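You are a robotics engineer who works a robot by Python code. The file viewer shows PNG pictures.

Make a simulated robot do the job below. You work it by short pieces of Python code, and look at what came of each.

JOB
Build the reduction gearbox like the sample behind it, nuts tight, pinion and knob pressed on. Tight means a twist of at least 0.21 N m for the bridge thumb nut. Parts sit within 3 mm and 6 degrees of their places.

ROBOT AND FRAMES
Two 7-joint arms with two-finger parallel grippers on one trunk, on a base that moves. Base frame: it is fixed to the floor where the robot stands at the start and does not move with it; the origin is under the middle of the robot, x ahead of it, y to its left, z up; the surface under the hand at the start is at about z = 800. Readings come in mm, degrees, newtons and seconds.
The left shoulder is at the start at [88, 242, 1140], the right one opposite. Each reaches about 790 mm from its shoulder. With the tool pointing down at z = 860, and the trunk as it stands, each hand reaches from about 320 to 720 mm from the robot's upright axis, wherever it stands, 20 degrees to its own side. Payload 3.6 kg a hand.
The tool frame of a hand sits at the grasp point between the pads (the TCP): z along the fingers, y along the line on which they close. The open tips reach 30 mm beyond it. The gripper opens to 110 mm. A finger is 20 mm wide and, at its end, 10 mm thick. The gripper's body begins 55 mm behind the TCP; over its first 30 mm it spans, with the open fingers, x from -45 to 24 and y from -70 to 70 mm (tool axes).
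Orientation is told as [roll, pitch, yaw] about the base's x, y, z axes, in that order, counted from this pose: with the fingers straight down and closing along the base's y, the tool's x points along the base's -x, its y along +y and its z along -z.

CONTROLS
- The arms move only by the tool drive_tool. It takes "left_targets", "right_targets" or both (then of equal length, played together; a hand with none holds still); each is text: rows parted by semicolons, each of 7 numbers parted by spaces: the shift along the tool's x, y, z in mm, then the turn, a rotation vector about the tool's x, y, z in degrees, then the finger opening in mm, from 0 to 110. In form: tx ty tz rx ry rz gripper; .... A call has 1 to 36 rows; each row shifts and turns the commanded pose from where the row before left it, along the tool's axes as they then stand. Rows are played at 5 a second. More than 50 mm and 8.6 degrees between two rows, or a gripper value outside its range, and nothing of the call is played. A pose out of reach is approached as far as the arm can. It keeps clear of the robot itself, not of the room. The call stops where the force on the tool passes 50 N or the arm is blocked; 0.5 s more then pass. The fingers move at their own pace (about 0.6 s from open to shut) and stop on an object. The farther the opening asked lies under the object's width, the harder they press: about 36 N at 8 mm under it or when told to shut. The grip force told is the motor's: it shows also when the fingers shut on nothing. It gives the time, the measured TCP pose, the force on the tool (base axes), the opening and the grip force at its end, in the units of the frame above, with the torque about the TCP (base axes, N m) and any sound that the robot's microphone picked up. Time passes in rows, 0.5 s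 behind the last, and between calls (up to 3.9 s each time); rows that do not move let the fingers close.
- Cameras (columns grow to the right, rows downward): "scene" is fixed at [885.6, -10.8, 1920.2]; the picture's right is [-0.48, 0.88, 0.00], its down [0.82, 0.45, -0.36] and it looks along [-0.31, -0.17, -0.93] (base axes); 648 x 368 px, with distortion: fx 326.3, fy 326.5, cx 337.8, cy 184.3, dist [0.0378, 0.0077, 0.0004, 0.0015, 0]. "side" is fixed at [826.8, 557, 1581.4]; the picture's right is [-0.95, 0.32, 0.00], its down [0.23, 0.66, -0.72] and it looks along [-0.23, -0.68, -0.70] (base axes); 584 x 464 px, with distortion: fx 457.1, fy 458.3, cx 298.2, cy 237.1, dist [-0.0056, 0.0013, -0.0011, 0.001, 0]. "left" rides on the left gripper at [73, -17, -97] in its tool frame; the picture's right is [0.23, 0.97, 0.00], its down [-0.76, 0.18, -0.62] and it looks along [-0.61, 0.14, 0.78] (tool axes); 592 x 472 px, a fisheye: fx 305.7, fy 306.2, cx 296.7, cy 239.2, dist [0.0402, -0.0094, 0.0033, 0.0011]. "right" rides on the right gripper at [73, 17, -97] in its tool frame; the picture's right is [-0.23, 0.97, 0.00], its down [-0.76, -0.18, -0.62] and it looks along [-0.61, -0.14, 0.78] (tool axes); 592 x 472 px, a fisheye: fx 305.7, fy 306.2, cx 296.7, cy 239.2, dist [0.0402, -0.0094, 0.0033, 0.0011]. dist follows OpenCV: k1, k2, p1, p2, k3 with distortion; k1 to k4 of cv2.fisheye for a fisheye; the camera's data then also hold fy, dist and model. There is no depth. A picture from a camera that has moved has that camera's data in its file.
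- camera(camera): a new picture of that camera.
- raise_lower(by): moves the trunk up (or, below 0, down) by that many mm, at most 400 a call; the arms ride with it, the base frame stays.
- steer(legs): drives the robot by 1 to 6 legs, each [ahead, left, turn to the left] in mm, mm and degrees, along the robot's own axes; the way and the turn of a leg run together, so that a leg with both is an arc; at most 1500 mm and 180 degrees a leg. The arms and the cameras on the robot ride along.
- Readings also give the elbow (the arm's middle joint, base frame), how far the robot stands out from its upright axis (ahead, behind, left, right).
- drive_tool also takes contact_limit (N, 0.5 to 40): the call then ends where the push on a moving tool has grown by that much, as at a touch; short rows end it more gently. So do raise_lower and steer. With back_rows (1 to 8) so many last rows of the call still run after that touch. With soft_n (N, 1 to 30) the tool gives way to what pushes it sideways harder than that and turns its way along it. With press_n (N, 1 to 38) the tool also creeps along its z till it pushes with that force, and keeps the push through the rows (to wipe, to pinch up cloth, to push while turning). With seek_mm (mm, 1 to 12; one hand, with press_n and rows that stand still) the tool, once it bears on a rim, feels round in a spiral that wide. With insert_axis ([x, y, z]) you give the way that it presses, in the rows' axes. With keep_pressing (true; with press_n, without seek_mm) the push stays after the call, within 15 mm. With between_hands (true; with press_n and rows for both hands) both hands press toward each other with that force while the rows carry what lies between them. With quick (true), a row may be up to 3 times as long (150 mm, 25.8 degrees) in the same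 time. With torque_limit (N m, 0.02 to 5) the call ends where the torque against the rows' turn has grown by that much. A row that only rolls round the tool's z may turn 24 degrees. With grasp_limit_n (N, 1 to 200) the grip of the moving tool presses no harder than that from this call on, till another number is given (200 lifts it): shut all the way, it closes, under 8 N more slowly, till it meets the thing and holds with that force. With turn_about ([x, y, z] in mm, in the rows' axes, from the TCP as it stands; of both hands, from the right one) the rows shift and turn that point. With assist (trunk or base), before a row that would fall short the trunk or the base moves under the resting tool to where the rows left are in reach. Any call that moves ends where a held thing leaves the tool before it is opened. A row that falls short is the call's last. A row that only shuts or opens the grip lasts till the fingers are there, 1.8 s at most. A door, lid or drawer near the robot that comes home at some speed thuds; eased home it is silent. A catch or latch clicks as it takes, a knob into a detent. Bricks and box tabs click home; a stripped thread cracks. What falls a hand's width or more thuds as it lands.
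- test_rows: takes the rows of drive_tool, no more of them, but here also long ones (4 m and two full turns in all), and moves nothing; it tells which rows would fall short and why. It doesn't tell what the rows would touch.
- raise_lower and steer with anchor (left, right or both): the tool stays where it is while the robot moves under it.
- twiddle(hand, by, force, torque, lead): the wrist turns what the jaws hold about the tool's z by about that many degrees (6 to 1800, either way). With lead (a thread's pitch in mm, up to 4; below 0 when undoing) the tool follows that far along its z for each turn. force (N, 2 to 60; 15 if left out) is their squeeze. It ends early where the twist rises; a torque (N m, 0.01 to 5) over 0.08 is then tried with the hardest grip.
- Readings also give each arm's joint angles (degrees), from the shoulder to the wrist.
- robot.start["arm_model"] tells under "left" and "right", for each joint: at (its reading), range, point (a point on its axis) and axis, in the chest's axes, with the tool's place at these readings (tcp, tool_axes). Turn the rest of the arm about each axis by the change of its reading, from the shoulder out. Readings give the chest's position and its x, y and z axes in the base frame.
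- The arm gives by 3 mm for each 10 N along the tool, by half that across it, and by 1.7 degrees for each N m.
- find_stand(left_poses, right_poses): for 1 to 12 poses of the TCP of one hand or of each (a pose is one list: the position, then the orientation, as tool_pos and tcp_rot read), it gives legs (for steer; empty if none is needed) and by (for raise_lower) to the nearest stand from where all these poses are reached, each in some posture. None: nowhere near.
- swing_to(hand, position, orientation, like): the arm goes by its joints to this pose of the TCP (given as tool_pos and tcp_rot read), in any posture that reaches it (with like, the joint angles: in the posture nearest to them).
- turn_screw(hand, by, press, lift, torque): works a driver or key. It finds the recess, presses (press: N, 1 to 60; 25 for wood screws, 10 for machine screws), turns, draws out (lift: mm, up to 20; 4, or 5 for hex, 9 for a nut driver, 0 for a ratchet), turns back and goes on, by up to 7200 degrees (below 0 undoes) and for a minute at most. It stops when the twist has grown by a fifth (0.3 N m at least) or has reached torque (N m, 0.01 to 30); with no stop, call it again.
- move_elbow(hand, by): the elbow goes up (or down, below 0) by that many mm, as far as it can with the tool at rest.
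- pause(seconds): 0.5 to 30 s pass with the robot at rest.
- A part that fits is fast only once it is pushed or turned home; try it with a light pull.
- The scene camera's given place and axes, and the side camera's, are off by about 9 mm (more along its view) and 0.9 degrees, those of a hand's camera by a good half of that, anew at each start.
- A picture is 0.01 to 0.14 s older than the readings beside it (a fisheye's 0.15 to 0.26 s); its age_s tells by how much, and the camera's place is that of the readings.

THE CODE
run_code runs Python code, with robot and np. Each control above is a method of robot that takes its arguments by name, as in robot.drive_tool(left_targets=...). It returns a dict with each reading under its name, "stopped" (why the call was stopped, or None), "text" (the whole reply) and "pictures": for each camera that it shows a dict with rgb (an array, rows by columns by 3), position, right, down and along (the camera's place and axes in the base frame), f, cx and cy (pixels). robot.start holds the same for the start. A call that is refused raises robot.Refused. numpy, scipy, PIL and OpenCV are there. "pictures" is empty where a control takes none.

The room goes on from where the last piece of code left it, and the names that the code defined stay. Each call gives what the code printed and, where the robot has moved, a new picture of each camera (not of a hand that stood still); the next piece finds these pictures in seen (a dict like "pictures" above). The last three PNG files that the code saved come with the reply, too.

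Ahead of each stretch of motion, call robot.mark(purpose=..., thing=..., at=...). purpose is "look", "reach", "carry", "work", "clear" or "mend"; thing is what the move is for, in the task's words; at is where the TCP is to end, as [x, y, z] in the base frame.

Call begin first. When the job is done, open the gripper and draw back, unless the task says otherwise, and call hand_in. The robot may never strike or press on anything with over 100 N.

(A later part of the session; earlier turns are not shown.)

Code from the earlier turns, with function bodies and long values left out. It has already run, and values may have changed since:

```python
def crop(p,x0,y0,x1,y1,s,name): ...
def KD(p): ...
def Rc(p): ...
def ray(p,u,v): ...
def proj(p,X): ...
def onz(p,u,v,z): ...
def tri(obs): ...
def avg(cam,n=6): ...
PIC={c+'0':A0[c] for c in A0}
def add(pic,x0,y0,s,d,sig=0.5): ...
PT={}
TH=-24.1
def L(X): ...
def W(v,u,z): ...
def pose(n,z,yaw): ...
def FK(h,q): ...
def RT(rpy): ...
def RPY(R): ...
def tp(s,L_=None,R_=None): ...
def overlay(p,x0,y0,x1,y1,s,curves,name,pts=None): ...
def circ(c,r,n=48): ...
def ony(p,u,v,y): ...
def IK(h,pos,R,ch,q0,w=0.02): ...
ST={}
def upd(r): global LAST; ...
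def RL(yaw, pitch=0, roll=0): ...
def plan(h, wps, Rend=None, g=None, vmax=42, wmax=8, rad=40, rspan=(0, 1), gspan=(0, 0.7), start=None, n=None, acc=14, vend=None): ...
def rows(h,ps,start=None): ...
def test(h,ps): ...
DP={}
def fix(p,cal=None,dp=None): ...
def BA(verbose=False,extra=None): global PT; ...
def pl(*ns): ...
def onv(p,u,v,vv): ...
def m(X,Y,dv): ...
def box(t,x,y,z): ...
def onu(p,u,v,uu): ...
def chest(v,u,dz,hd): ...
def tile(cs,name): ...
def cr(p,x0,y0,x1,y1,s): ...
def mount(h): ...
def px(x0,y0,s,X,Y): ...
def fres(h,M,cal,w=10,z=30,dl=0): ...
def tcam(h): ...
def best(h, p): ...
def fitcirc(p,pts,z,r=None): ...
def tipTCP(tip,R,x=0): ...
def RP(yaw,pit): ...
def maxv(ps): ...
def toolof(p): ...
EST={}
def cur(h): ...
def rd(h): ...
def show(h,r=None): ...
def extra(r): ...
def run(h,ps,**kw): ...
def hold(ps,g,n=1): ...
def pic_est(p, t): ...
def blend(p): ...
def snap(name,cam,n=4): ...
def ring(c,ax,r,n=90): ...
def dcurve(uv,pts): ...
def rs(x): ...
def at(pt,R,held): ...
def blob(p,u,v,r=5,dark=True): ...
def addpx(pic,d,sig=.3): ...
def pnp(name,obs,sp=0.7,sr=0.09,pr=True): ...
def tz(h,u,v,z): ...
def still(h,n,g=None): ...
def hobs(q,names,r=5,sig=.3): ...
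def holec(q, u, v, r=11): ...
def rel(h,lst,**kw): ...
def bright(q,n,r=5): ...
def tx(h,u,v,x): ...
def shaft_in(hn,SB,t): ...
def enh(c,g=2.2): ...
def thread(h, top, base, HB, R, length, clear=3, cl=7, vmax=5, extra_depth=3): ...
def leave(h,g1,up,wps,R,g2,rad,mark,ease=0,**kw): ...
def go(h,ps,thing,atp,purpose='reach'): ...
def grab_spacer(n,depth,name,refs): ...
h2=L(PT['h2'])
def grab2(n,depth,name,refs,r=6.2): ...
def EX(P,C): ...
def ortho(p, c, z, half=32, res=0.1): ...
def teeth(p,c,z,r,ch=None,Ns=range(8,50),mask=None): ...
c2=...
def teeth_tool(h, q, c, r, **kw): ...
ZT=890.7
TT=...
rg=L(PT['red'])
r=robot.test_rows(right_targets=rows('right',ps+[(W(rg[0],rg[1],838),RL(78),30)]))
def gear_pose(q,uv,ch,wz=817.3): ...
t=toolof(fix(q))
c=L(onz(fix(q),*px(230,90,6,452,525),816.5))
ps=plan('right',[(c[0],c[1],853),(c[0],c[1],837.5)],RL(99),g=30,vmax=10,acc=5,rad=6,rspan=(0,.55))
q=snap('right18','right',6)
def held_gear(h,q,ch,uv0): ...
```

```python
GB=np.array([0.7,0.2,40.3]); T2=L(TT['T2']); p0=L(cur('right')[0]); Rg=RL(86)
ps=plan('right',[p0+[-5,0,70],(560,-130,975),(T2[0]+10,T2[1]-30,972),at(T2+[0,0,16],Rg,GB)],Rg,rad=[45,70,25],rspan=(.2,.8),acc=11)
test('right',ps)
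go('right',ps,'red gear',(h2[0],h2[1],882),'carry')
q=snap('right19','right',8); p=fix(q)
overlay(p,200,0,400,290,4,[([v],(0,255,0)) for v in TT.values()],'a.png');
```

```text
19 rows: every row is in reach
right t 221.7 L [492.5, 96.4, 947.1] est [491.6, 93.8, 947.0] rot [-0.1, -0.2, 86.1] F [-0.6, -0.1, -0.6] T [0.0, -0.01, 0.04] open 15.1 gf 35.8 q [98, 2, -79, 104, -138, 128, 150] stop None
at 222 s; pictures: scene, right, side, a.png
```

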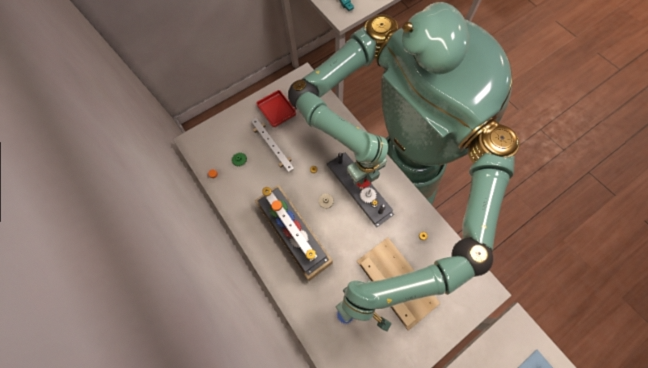

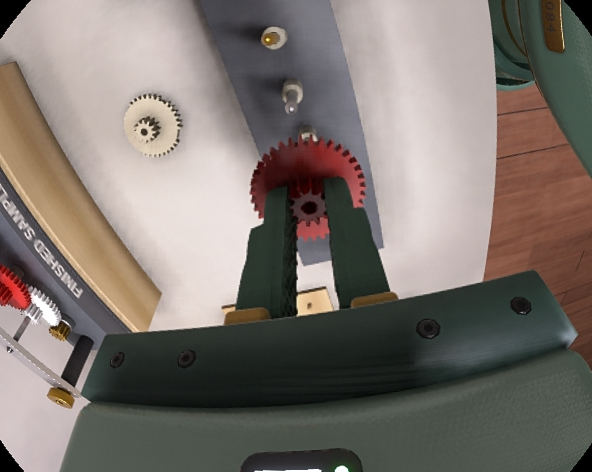

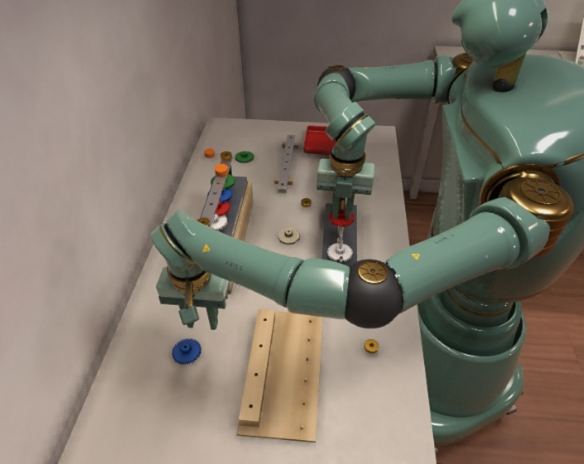

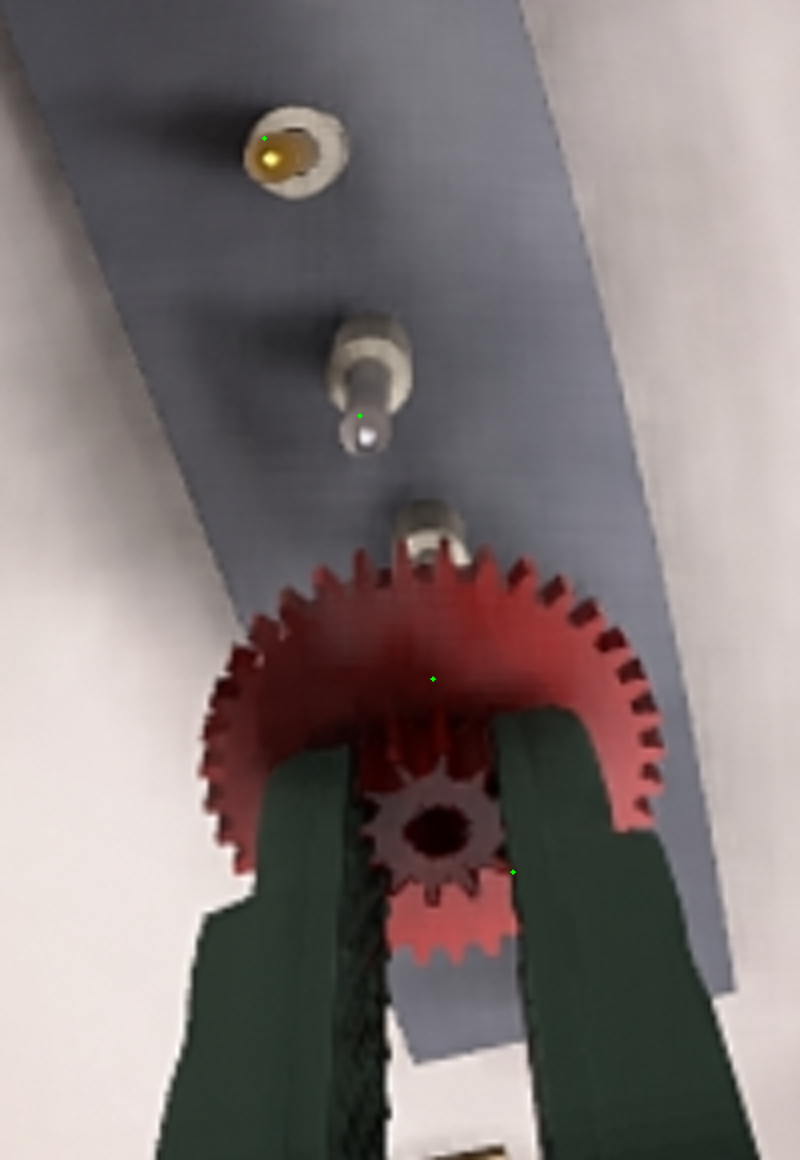

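```python
t16=pnp('right16',[(TT['T3'],px(200,40,5,196,64),.8),('cream',blob(PIC['right16'],66,123.5,4),.4),('cAn',px(200,40,5,978,1210),.6)])
T2n=L(onz(fix(PIC['right16']),*px(200,40,5,400,729),ZT)); print(L(t16[0]),'T2',T2n,T2)
obs=[(TT['T4'],px(200,0,4,271,159),.6),(TT['T3'],px(200,0,4,366,436),.6),('cream',blob(q,144,130.5,3),.4),('cAn',px(200,0,4,735,990),.6),('cAf',px(200,0,4,415,1063),.6)]
t=pnp('right19',obs); EST['right']=t; print(L(t[0]),RPY(t[1])-[0,0,TH])
h2=L(PT['h2']); T2=(T2+T2n)/2
f=thread('right',T2,h2+[0,0.2,19],GB,Rg,18,cl=6)
q=snap('right20','right',6); crop(q,200,40,400,300,5,'a.png')
```

```text
pnp [0.12, -1.72, -1.19] [0.03, 0.09, 0.02] res [[-0.7, -0.5], [0.5, -0.0], [0.1, -0.0]]
[490.8 128.1 872.3] T2 [491.4  93.2 890.7] [491.4  93.1 890.7]
pnp [0.08, -2.32, -0.38] [0.05, 0.01, 0.02] res [[-0.1, -0.2], [-0.2, -0.4], [0.2, -0.1], [0.0, 0.1], [-0.2, 0.3]]
[492.7  93.9 947.3] [-0.  -0.1 86. ]
right t 225.5 L [491.8, 95.9, 883.3] est [491.8, 95.9, 883.3] rot [0.1, 0.2, 85.6] F [-0.3, -0.5, -0.5] T [-0.03, 0.01, 0.02] open 15.1 gf 36.1 q [90, 3, -84, 104, -143, 122, 153] stop stopped in row 16 (right hand): the force on the tool changed by as much as was asked; the commanded pose now lies on the row's line, as far along as the tool got
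  >> ["stopped in row 16 (right hand): the force on the tool changed by as much as was asked; the commanded pose now lies on the row's line, as far along as the tool got"]
foot [491.5  95.1 843. ]
at 225 s; pictures: scene, right, side, a.png
```

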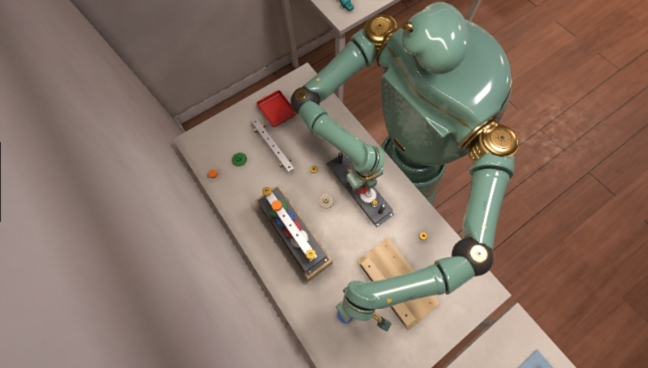

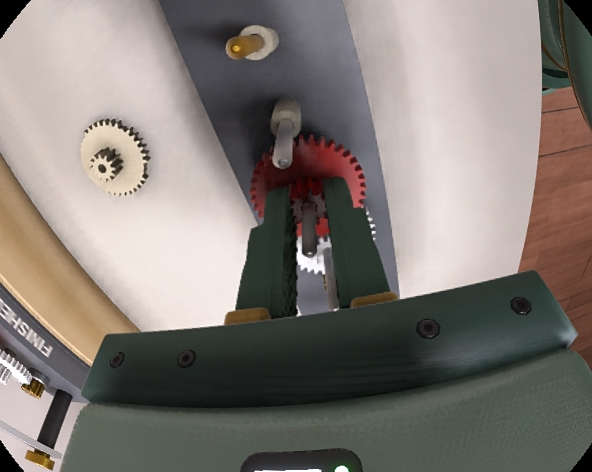

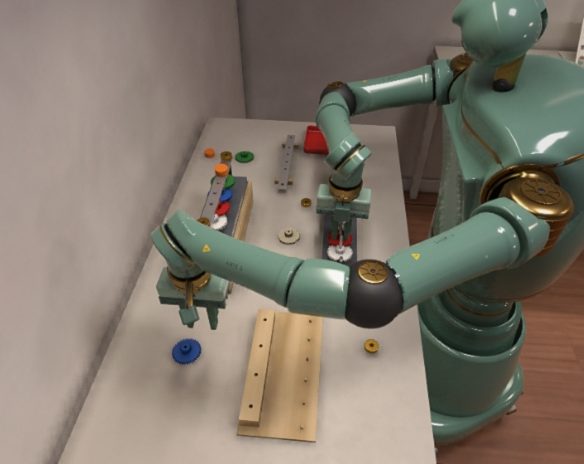

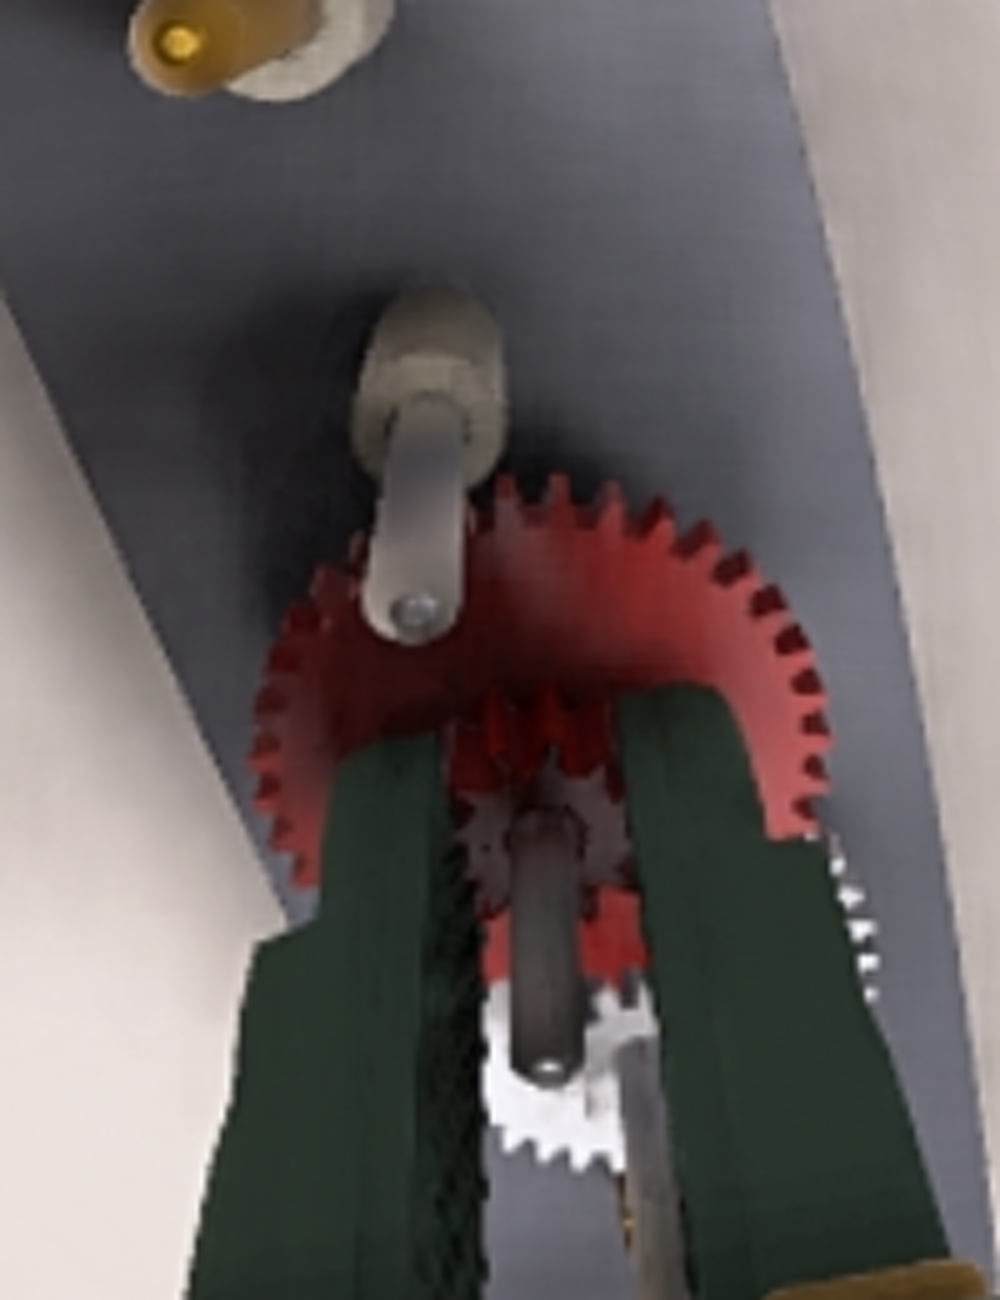

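```python
gg=L(PT['green'])
ps=leave('right',28,85,[(560,-70,970),(gg[0]-15,gg[1]+10,920),(gg[0],gg[1],875)],RL(90),30,[20,80,40],['red gear'],ease=0)
print(np.round([L(a[0]) for a in ps])[5:]); test('right',ps)
```

```text
[[ 518.   31.  969.]
 [ 534.   -7.  969.]
 [ 553.  -43.  968.]
 [ 575.  -77.  965.]
 [ 601. -108.  960.]
 [ 630. -136.  953.]
 [ 659. -164.  946.]
 [ 689. -192.  939.]
 [ 718. -219.  931.]
 [ 747. -247.  923.]
 [ 768. -265.  902.]
 [ 777. -271.  883.]
 [ 779. -273.  875.]]
18 rows: every row is in reach
at 225 s; pictures: scene, side
```

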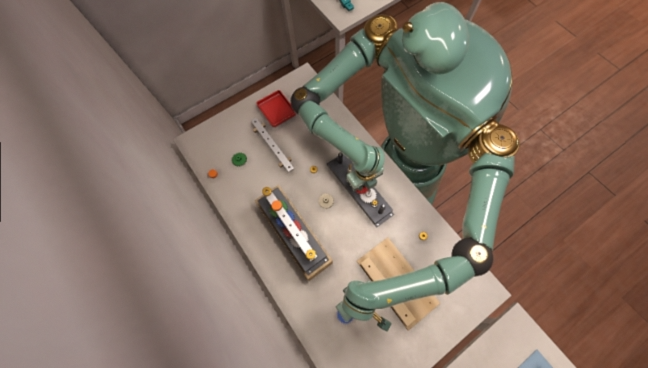

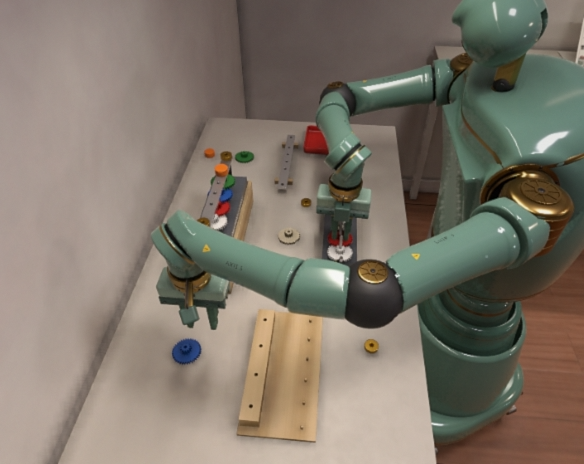

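```python
go('right',ps,'green gear',(gg[0],gg[1],838))
qg=snap('right21','right',6); crop(qg,230,90,390,250,6,'b.png')
q=snap('left50','left',8); crop(q,305,85,405,185,9,'a.png')
t=pnp('left50',hobs(q,['r2b','r3b','r4b'],7)); print(L(t[0]))
uvb=holec(q,358.5,142,8); print(uvb)
cb,pw,ph=gear_pose(q,uvb,[-1,0,1],816.8)
```

```text
right t 229.9 L [778.5, -274.1, 876.0] est [779.2, -273.1, 875.0] rot [0.0, -0.2, 90.1] F [-1.0, -0.0, -0.1] T [0.02, -0.0, 0.03] open 29.2 gf 0.0 q [98, 30, -87, 46, -127, 106, 74] stop None
pnp [2.1, 1.71, 3.85] [0.03, -0.07, 0.14] res [[-0.2, -0.0], [-0.4, 2.0], [1.0, -3.7]]
[743.8 376.8 914. ]
(353.80975341796875, 142.7071533203125)
[785.6 386.8 816.8] wheel (36, 6.47, np.float64(7.6)) hub (12, 26.39, np.float64(31.6))
at 230 s; pictures: scene, right, side, b.png, a.png
```

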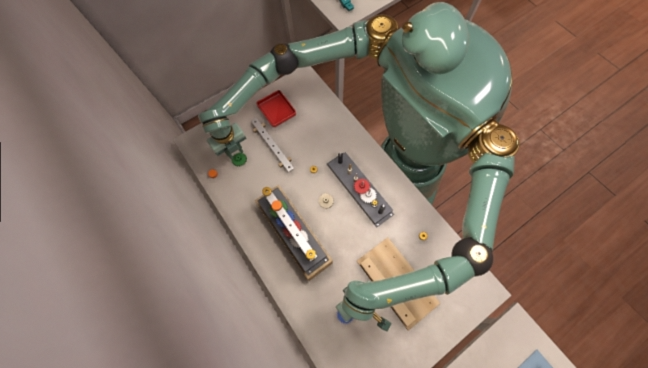

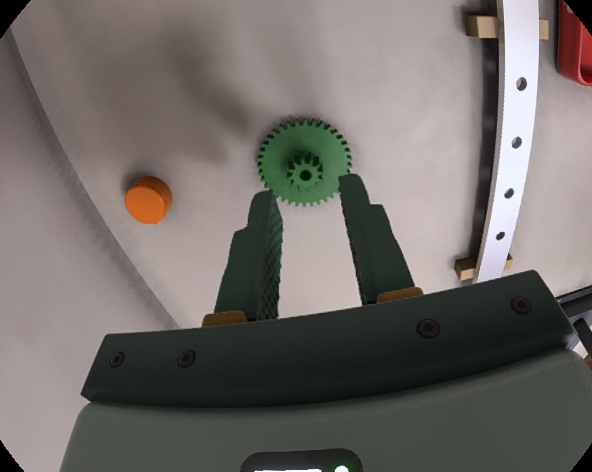

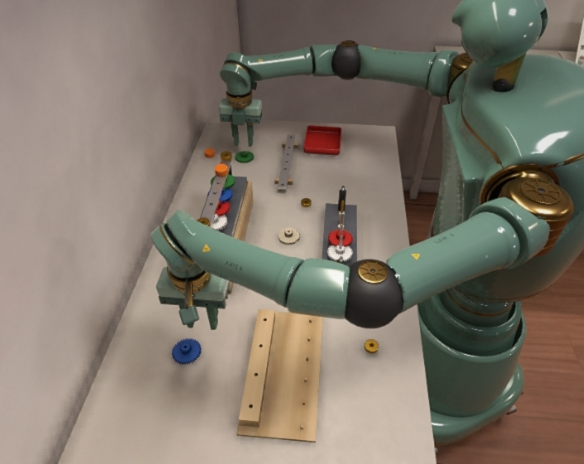

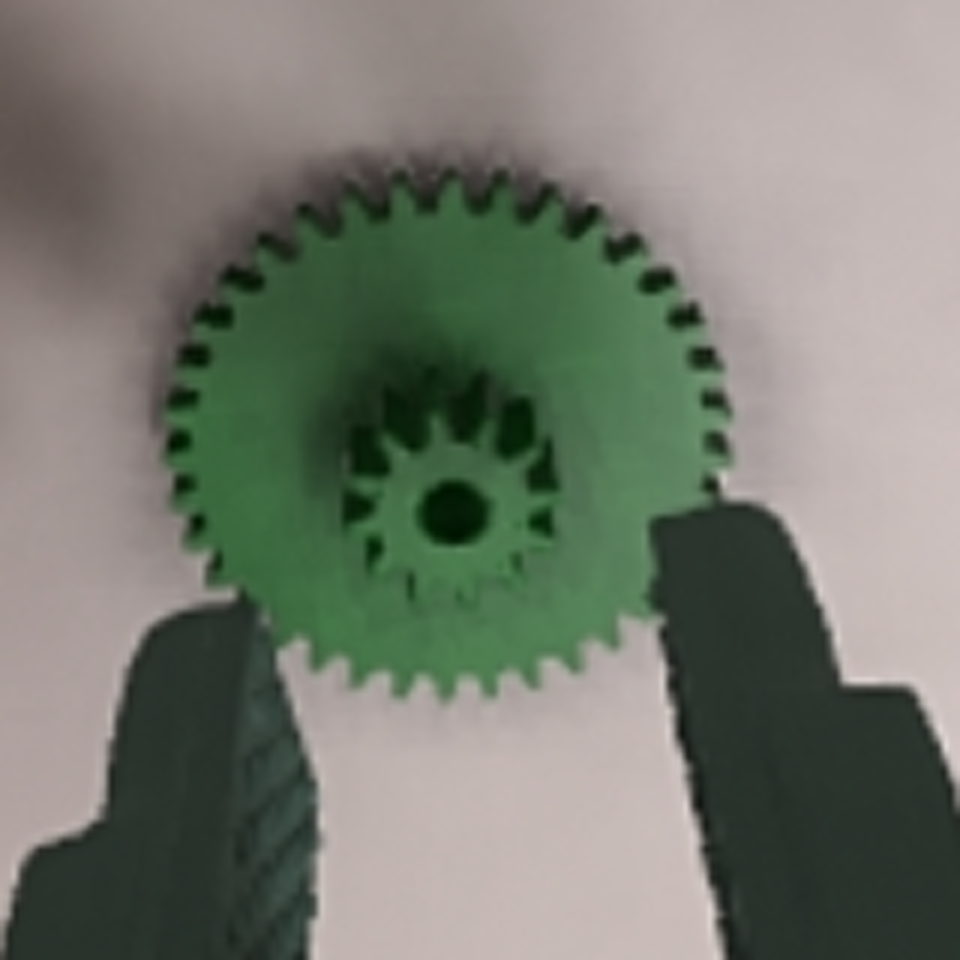

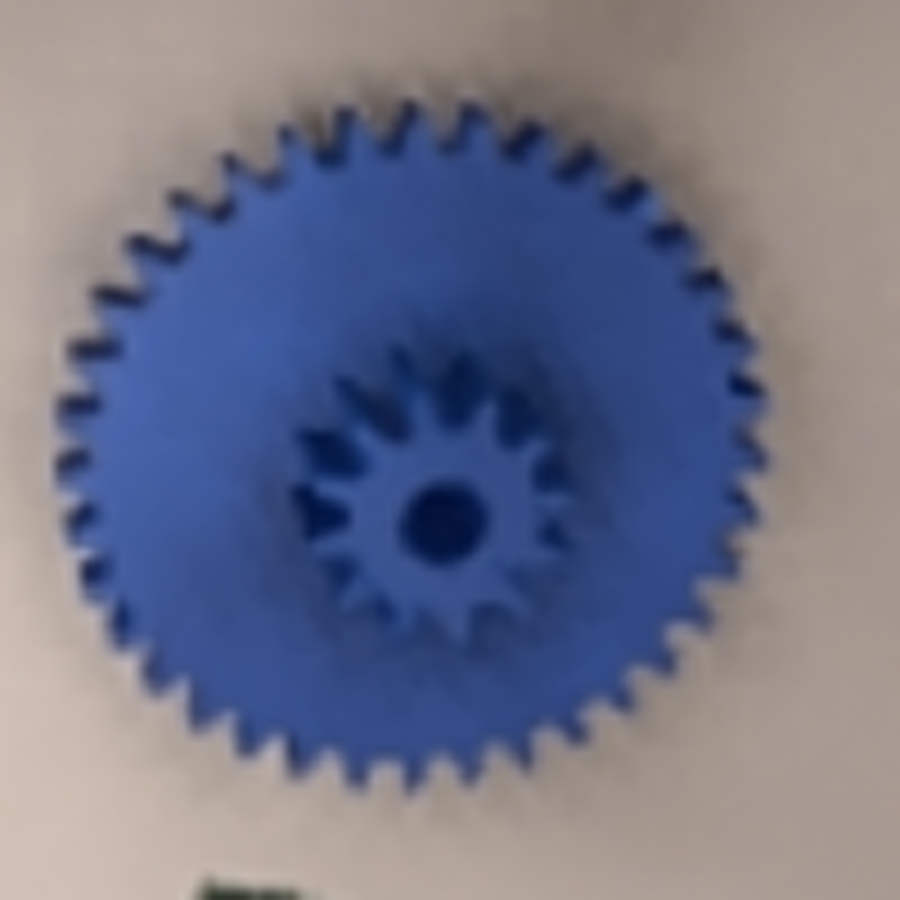

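```python
DP.pop('left50'); p=fix(q); show('left'); print(L(toolof(p)[0]),L(ST['chest position']),ST['robot x, y, heading'])
overlay(p,0,0,250,330,3,[([PT[n]],(255,0,0)) for n in['r1b','r2b','r3b','r4b','cAn','cAf']],'a.png');
for n in ['r1b','r2b','r3b','r4b']: print(n,proj(p,PT[n])[0])
```

```text
left t 229.9 L [742.5, 374.8, 910.1] est [740.0, 376.2, 910.0] rot [0.2, -0.2, -90.2] F [0.2, -0.6, -0.6] T [0.04, 0.04, 0.01] open 32.1 gf 0.0 q [104, 40, -92, 62, 126, -108, -34] stop None
[741.8 375.1 910.1] [ 188.4   35.5 1105.9] [108.6, -11.9, -23.9]
r1b [135.8 198.3]
r2b [131.3 121. ]
r3b [134.5  26.9]
r4b [147.4 -73.4]
at 230 s; pictures: a.png
```

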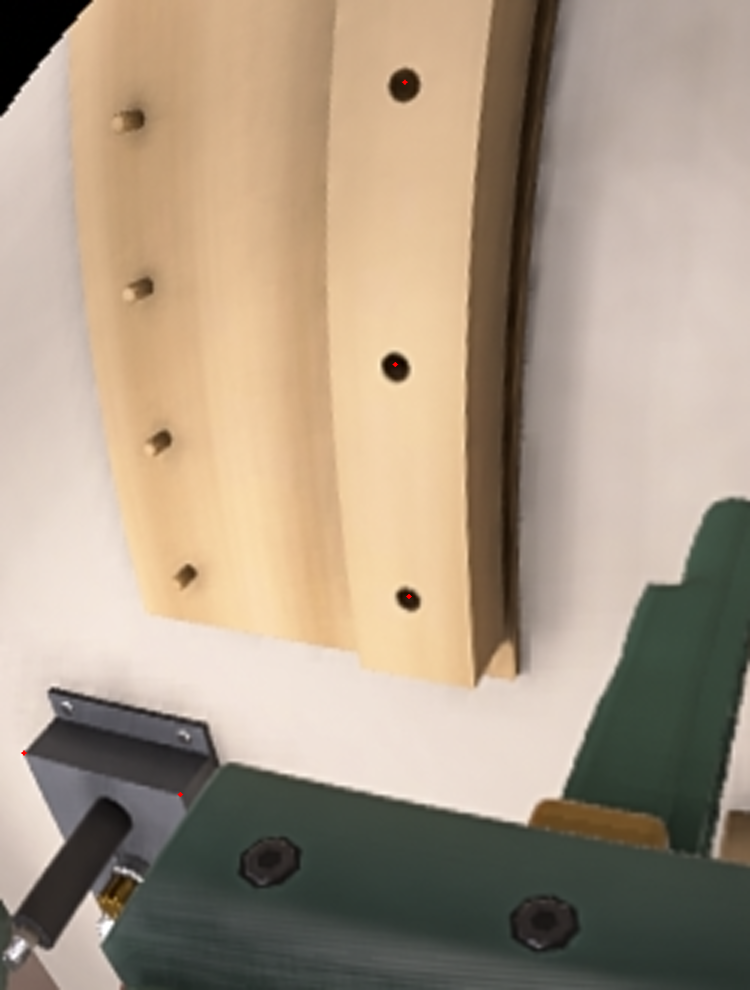

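```python
t=pnp('left50',hobs(q,['r1b','r2b','r3b'],7)); print(L(t[0])); EST['left']=t
cb,pw,ph=gear_pose(q,uvb,[-1,0,1],816.8); print(L(PT['blue']))
yb=-90+(pw+20+15-30)
robot.mark(purpose='reach',thing='blue gear',at=W(cb[0],cb[1],838).tolist())
ps=plan('left',[(cb[0],cb[1],885),(cb[0],cb[1],858)],RL(yb),g=30,vmax=22,acc=8,rad=18,rspan=(0,.7))
test('left',ps+[(W(cb[0],cb[1],838),RL(yb),30)])
run('left',ps)
q=snap('left51','left',6); p=fix(q)
t=pnp('left51',hobs(q,['r2b','r3b'],8)); EST['left']=t
uvb=holec(q,*proj(fix(q),W(*cb))[0],10); c2=L(onz(fix(q),*uvb,816.8)); print(c2,L(t[0]))
crop(q,210,110,370,270,5,'b.png')
if np.linalg.norm(c2-cb)<3:
    ps=plan('left',[(c2[0],c2[1],850),(c2[0],c2[1],838)],RL(yb),vmax=9,acc=5,rad=3)
    run('left',ps+hold(ps,0))
    q=snap('left52','left',6)
    cg,pw=held_gear('left',q,[-1,0,1],(289,203))
```

```text
pnp [-0.08, 0.47, -0.19] [0.04, 0.01, 0.01] res [[0.2, -0.1], [-0.2, 0.1], [0.0, -0.0]]
[741.7 375.7 909.9]
[782.4 387.  816.8] wheel (36, 6.65, np.float64(8.7)) hub (12, 26.62, np.float64(32.0))
[783.6 386.6 814.4]
7 rows: every row is in reach
left t 231.5 L [783.6, 387.7, 857.5] est [782.4, 387.0, 858.0] rot [-0.3, 0.0, -78.5] F [-1.2, -0.2, -0.7] T [0.01, 0.01, -0.01] open 30.1 gf 0.0 q [98, 27, -90, 35, 122, -102, -39] stop None
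Traceback (most recent call last):
  File "code108", line 10, in <module>
    t=pnp('left51',hobs(q,['r2b','r3b'],8)); EST['left']=t
                   ~~~~^^^^^^^^^^^^^^^^^^^
  File "code50", line 5, in hobs
    p=fix(q); return [(n,blob(q,*proj(p,PT[n])[0],r),sig) for n in names]
                         ~~~~^^^^^^^^^^^^^^^^^^^^^^^
  File "code34", line 6, in blob
    bg=np.median(np.r_[w[0],w[-1],w[:,0],w[:,-1]]); d=(bg-w) if dark else (w-bg)
                       ~^^^
IndexError: index 0 is out of bounds for axis 0 with size 0
at 231 s; pictures: scene, left, side
```

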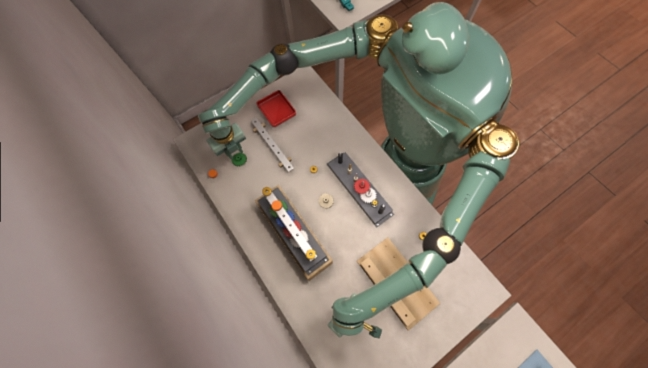

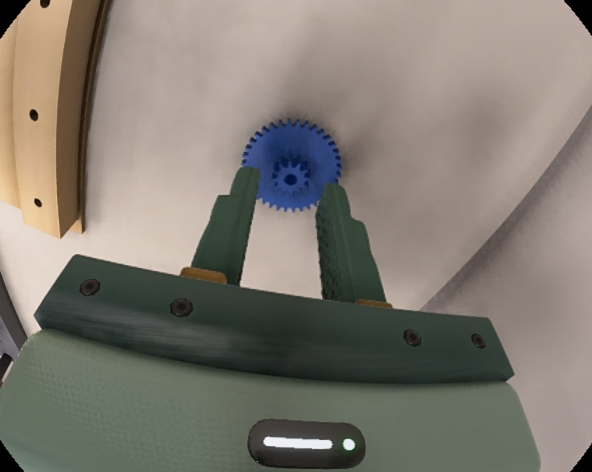

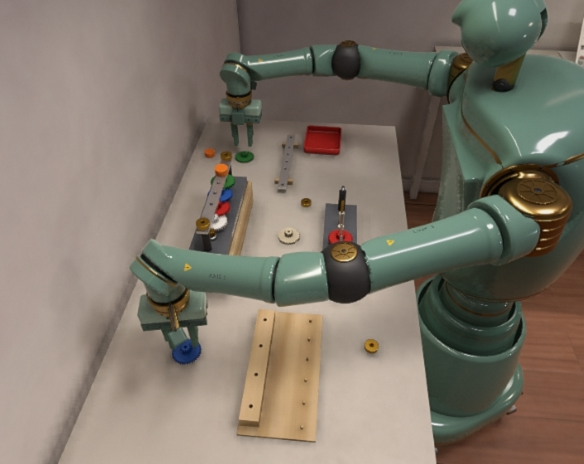

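```python
import inspect
q=snap('left51','left',3)
t=pnp('left51',hobs(q,['r1b','r2b'],8)); 
uvb=holec(q,290.5,179.5,10); c2=L(onz(fix(q),*uvb,816.8))
print(L(t[0]),L(cur('left')[0]),uvb,c2,cb,yb)
print(gear_pose(q,uvb,[-1,0,1],816.8))
crop(q,150,60,450,330,3,'a.png')
```

```text
pnp [-0.69, -0.58, 2.48] [-0.01, -0.04, -0.08] res [[0.2, 0.1], [-0.4, -0.0]]
[782.2 387.  860.5] [782.4 387.  858. ] (290.2290344238281, 179.2323760986328) [782.5 387.2 816.8] [782.4 387.  816.8] -78.35
[782.5 387.2 816.8] wheel (36, 6.57, np.float64(8.5)) hub (12, 26.37, np.float64(31.2))
(array([782.5, 387.2, 816.8]), 6.57, 26.37)
at 231 s; pictures: a.png
```

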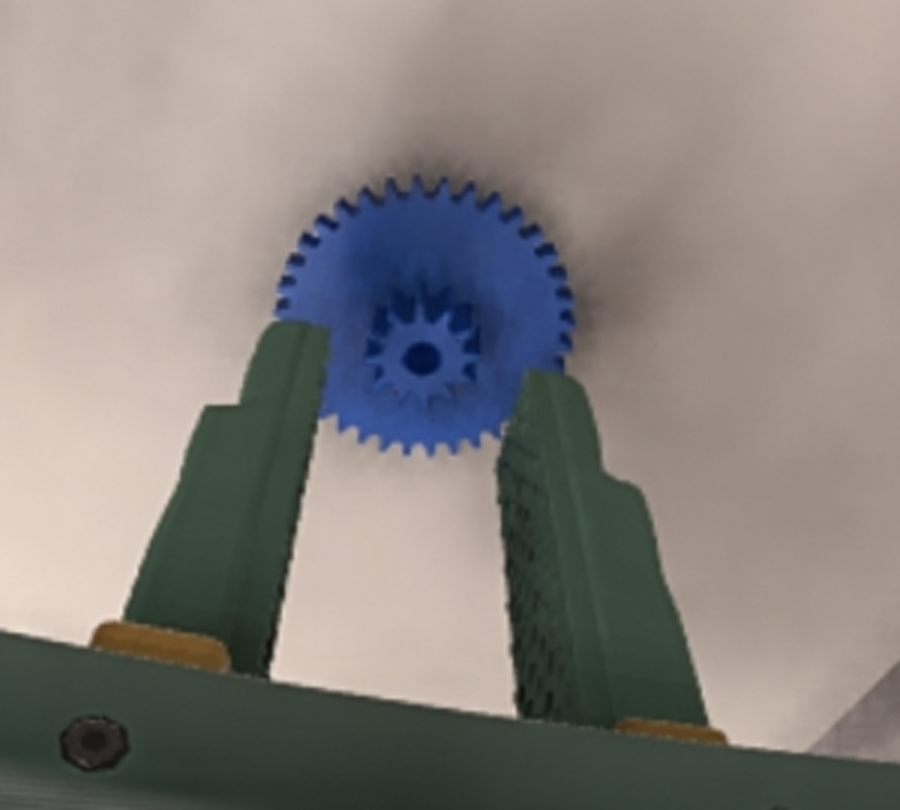

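```python
p_,R_=cur('left'); lt=L(t[0]); EST['left']=(W(lt[0],lt[1],858.8),t[1])
ps=plan('left',[(c2[0],c2[1],838)],RL(yb),g=26,vmax=12,acc=5); ps+=hold(ps,0)
go('left',ps,'blue gear',(c2[0],c2[1],838))
q=snap('left52','left',3)
print(held_gear('left',q,[-1,0,1],(289,203)))
```

```text
left t 233.1 L [781.5, 386.2, 837.9] est [782.5, 387.2, 838.0] rot [0.2, 0.1, -78.5] F [0.2, 1.3, 0.0] T [-0.01, -0.0, 0.0] open 15.2 gf 36.3 q [96, 27, -90, 34, 119, -99, -41] stop None
bore px [288.06, 202.56] [[0.54, -0.16, 19.5], [-0.06, -0.05, 20.5], [-0.67, 0.06, 21.5]]
wheel phase at yaw 90 (36, 4.97, np.float64(6.8))
(array([-0.1, -0. , 32.5]), 4.97)
at 233 s; pictures: scene, left, side, a.png
```

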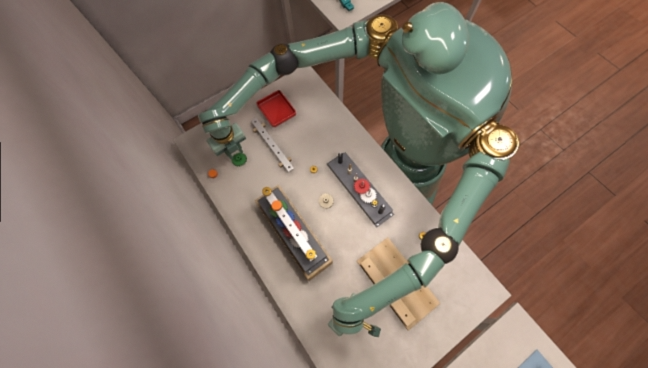

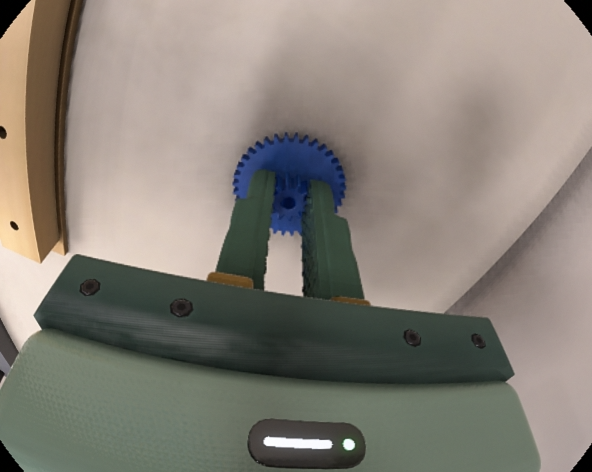

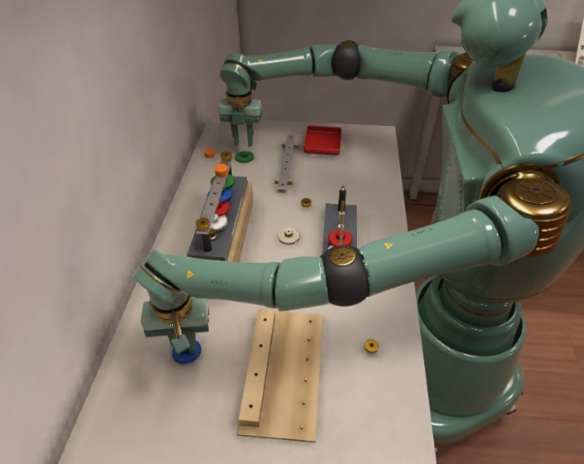

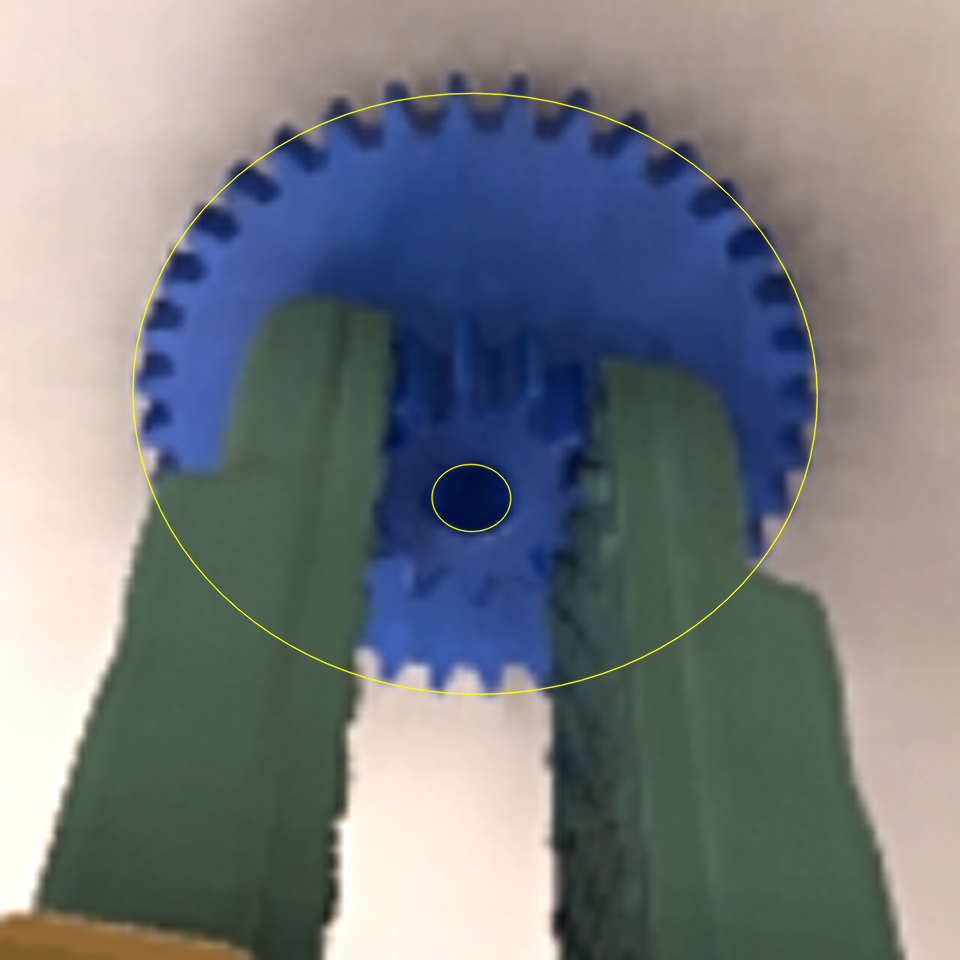

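```python
GB=np.array([-0.1,0,38.6]); R=RL(-93.6)
top3=L(TT['T3']); print(top3)
tg=at(top3+[0,0,15],R,GB)
ps=plan('left',[(782.5,387,930),(620,340,970),(tg[0],tg[1],972),tuple(tg)],R,rad=[60,90,22],vmax=40)
print(len(ps)); test('left',ps)
go('left',ps,'blue gear',tuple(tg),'carry')
q=snap('left53','left',3); p=fix(q)
nm=['cream','nut1','cAn','cAf','cBn','cBf','sAt','sBt','pin']
print({n:np.round(proj(p,PT[n])[0],1).tolist() for n in nm if n in PT}); print({n:np.round(proj(p,TT[n])[0],1).tolist() for n in TT})
overlay(p,100,0,500,330,3,[(np.array([PT[n] for n in nm if n in PT]),(255,255,0)),(np.array(list(TT.values())),(0,255,255))],'a.png')
```

```text
[489.9  55.9 890.7]
17
17 rows: every row is in reach
left t 236.9 L [490.5, 55.2, 942.8] est [489.9, 56.0, 944.3] rot [0.3, 0.2, -93.7] F [0.3, 0.1, -0.2] T [0.0, 0.0, -0.01] open 15.2 gf 36.5 q [117, 17, -98, 118, 129, -97, 35] stop None
{'cream': [434.0, 164.9], 'nut1': [357.7, 263.8], 'cAn': [267.4, -102.5], 'cAf': [392.6, -78.2], 'cBn': [230.0, 243.1], 'cBf': [313.5, 253.0], 'sAt': [341.7, -112.1], 'sBt': [269.4, 292.3], 'pin': [318.3, -20.5]}
{'T1': [308.2, 35.5], 'T2': [302.0, 105.0], 'T3': [287.9, 171.5], 'T4': [278.1, 231.6]}
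at 237 s; pictures: scene, left, side, a.png
```

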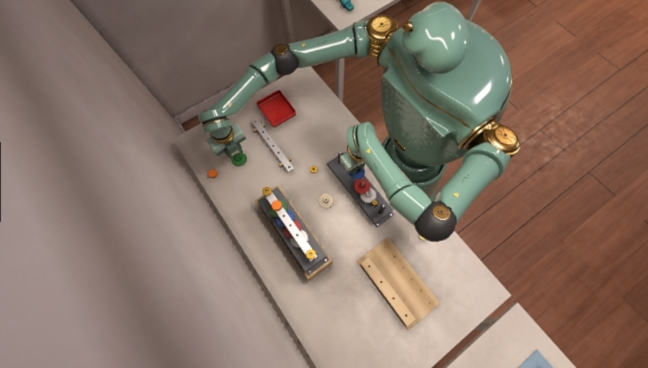

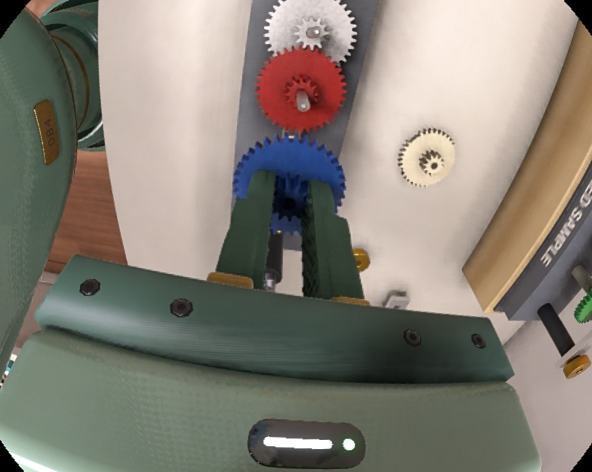

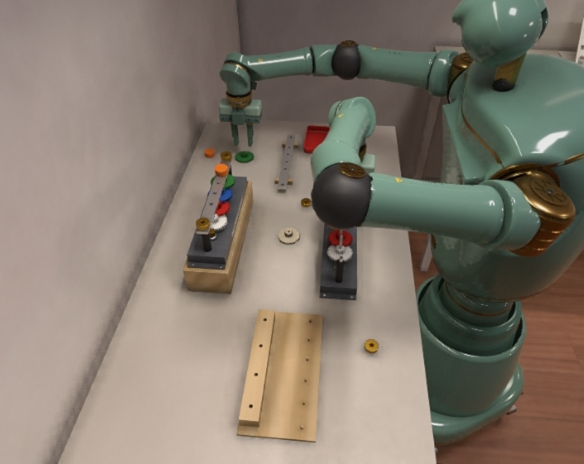

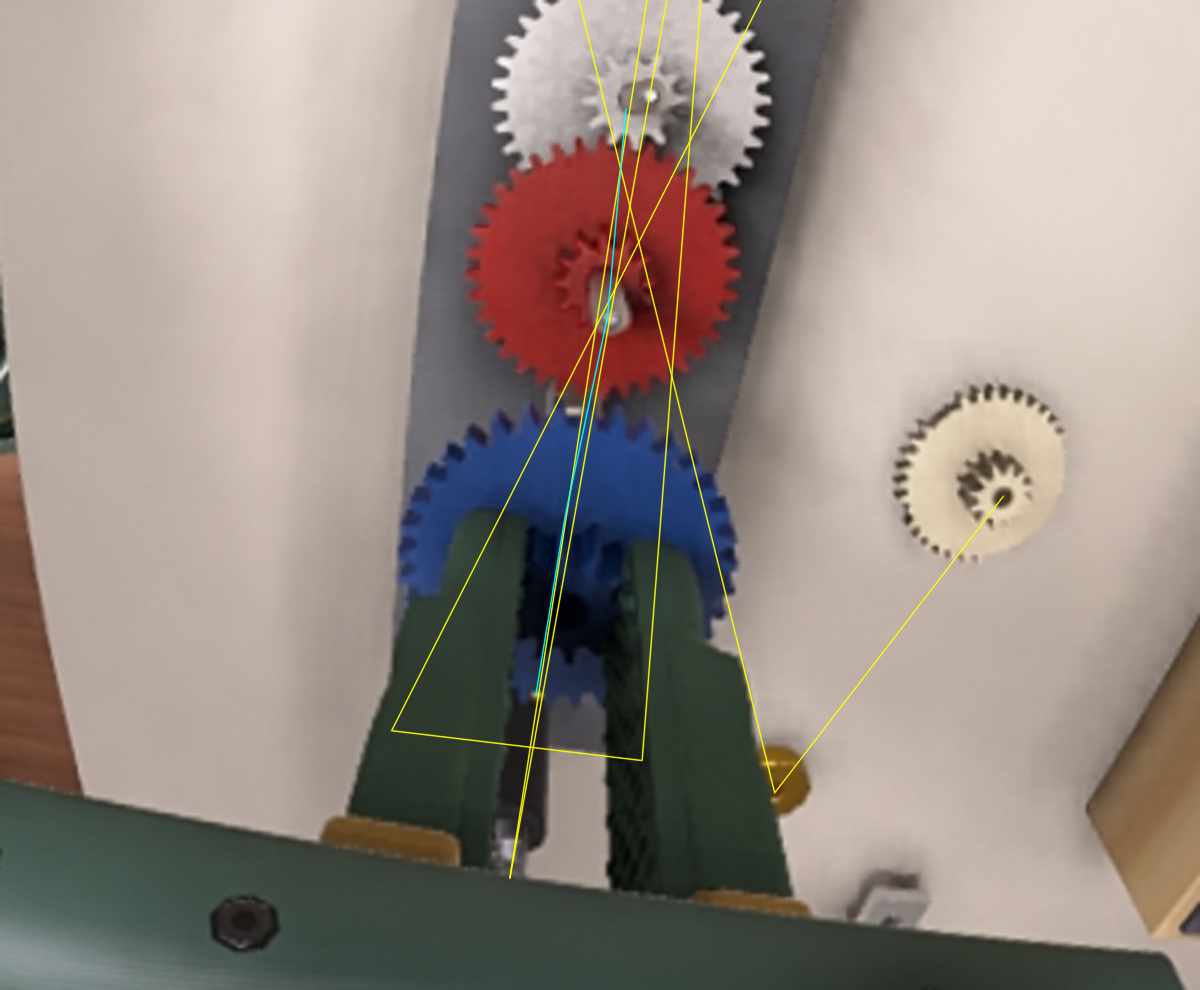

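```python
uvc=blob(q,434,165,4); print(uvc)
t=pnp('left53',[('cream',uvc,.3)]); print(L(t[0]), L(t[0]+t[1]@GB))
p=fix(q)
print('red hub',teeth(p,np.array([490.3,92,860.3]),860.3,[7.8,8.3,8.8],ch=[1,0,0],Ns=[12]))
c=np.array([490.3,92,0.])
pts=[(ring(W(490.1,91.8,848.3),[0,0,1],28.1),(255,255,0)),(ring(W(490.1,91.8,860.3),[0,0,1],9.6),(255,255,0)),(ring(W(490.3,127.6,839.3),[0,0,1],28.1),(0,255,255)),(ring(TT['T2'],[0,0,1],2.5),(0,255,255))]
overlay(p|{'rgb':enh(q['rgb'],1.2)},240,0,380,150,7,pts,'a.png')
```

```text
(np.float64(433.79566000046077), np.float64(165.39024454456003))
pnp [0.04, 0.3, -0.08] [0.02, 0.01, -0.01] res [[0.0, -0.0]]
[490.6  55.5 942.1] [490.8  55.5 903.5]
red hub (12, 29.89, np.float64(3.2))
at 237 s; pictures: a.png
```

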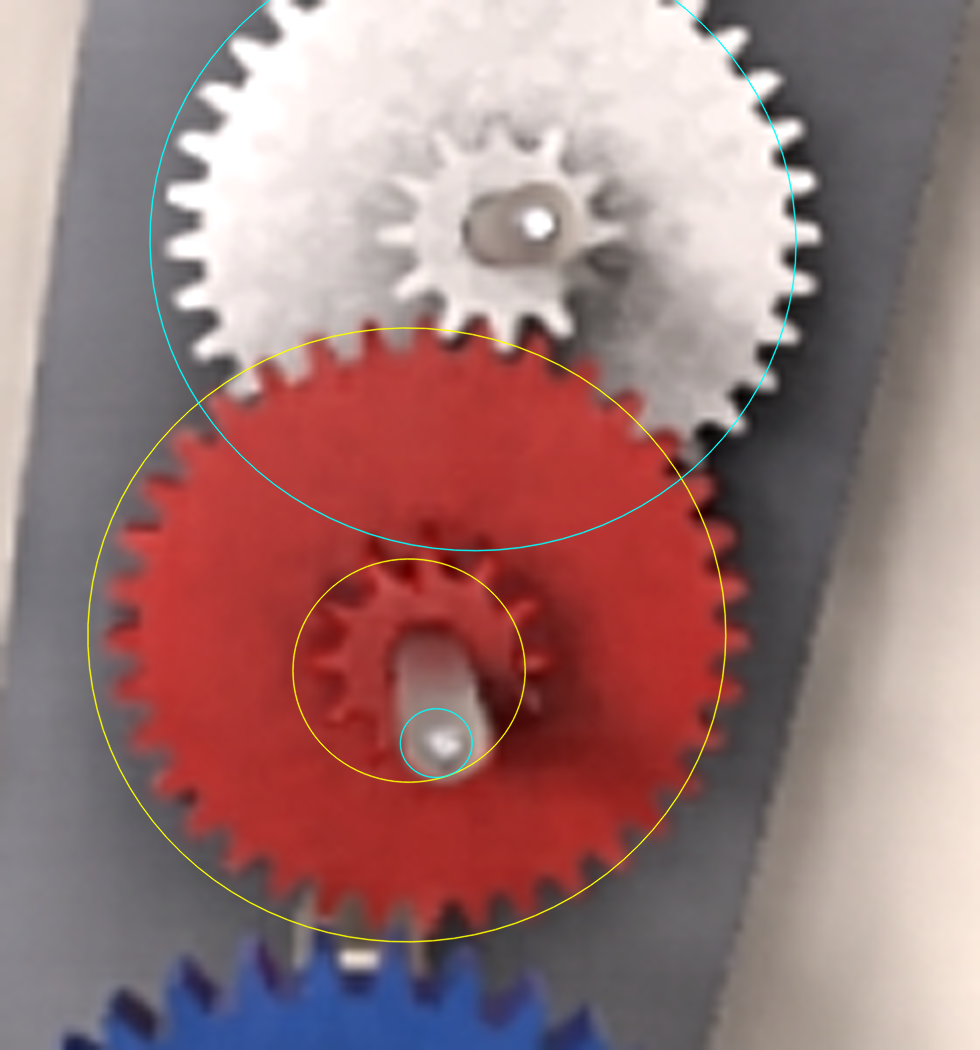

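```python
obs=[('cream',uvc,.3),(W(490.3,127.6,839.3),px(240,0,7,492,233),.6),(W(490.1,91.8,848.3),px(240,0,7,427,630),.6)]
t=pnp('left53',obs,sp=1.5,sr=.15); print(L(t[0]), L(t[0]+t[1]@GB))
p=fix(q)
pts=[(ring(W(490.1,91.8,848.3),[0,0,1],28.1),(255,255,0)),(ring(W(490.1,91.8,860.3),[0,0,1],9.6),(255,255,0)),(ring(W(490.3,127.6,839.3),[0,0,1],28.1),(0,255,255)),(ring(TT['T2'],[0,0,1],2.5),(0,255,255)),(ring(PT['sBt'],[0,0,1],3.5),(0,255,0)),(np.linspace(PT['cAn'],PT['cBn'],30),(0,255,0)),(np.linspace(PT['cAf'],PT['cBf'],30),(0,255,0)),(ring(PT['nut1'],[0,0,1],13),(0,255,0))]
overlay(p|{'rgb':enh(q['rgb'],1.2)},200,0,480,300,4,pts,'a.png')
```

```text
pnp [-1.19, -0.66, 0.93] [0.03, 0.23, -0.34] res [[0.4, -0.3], [-0.2, 0.5], [-0.9, 0.7]]
[489.8  54.6 943.1] [490.   54.6 904.5]
at 237 s; pictures: a.png
```

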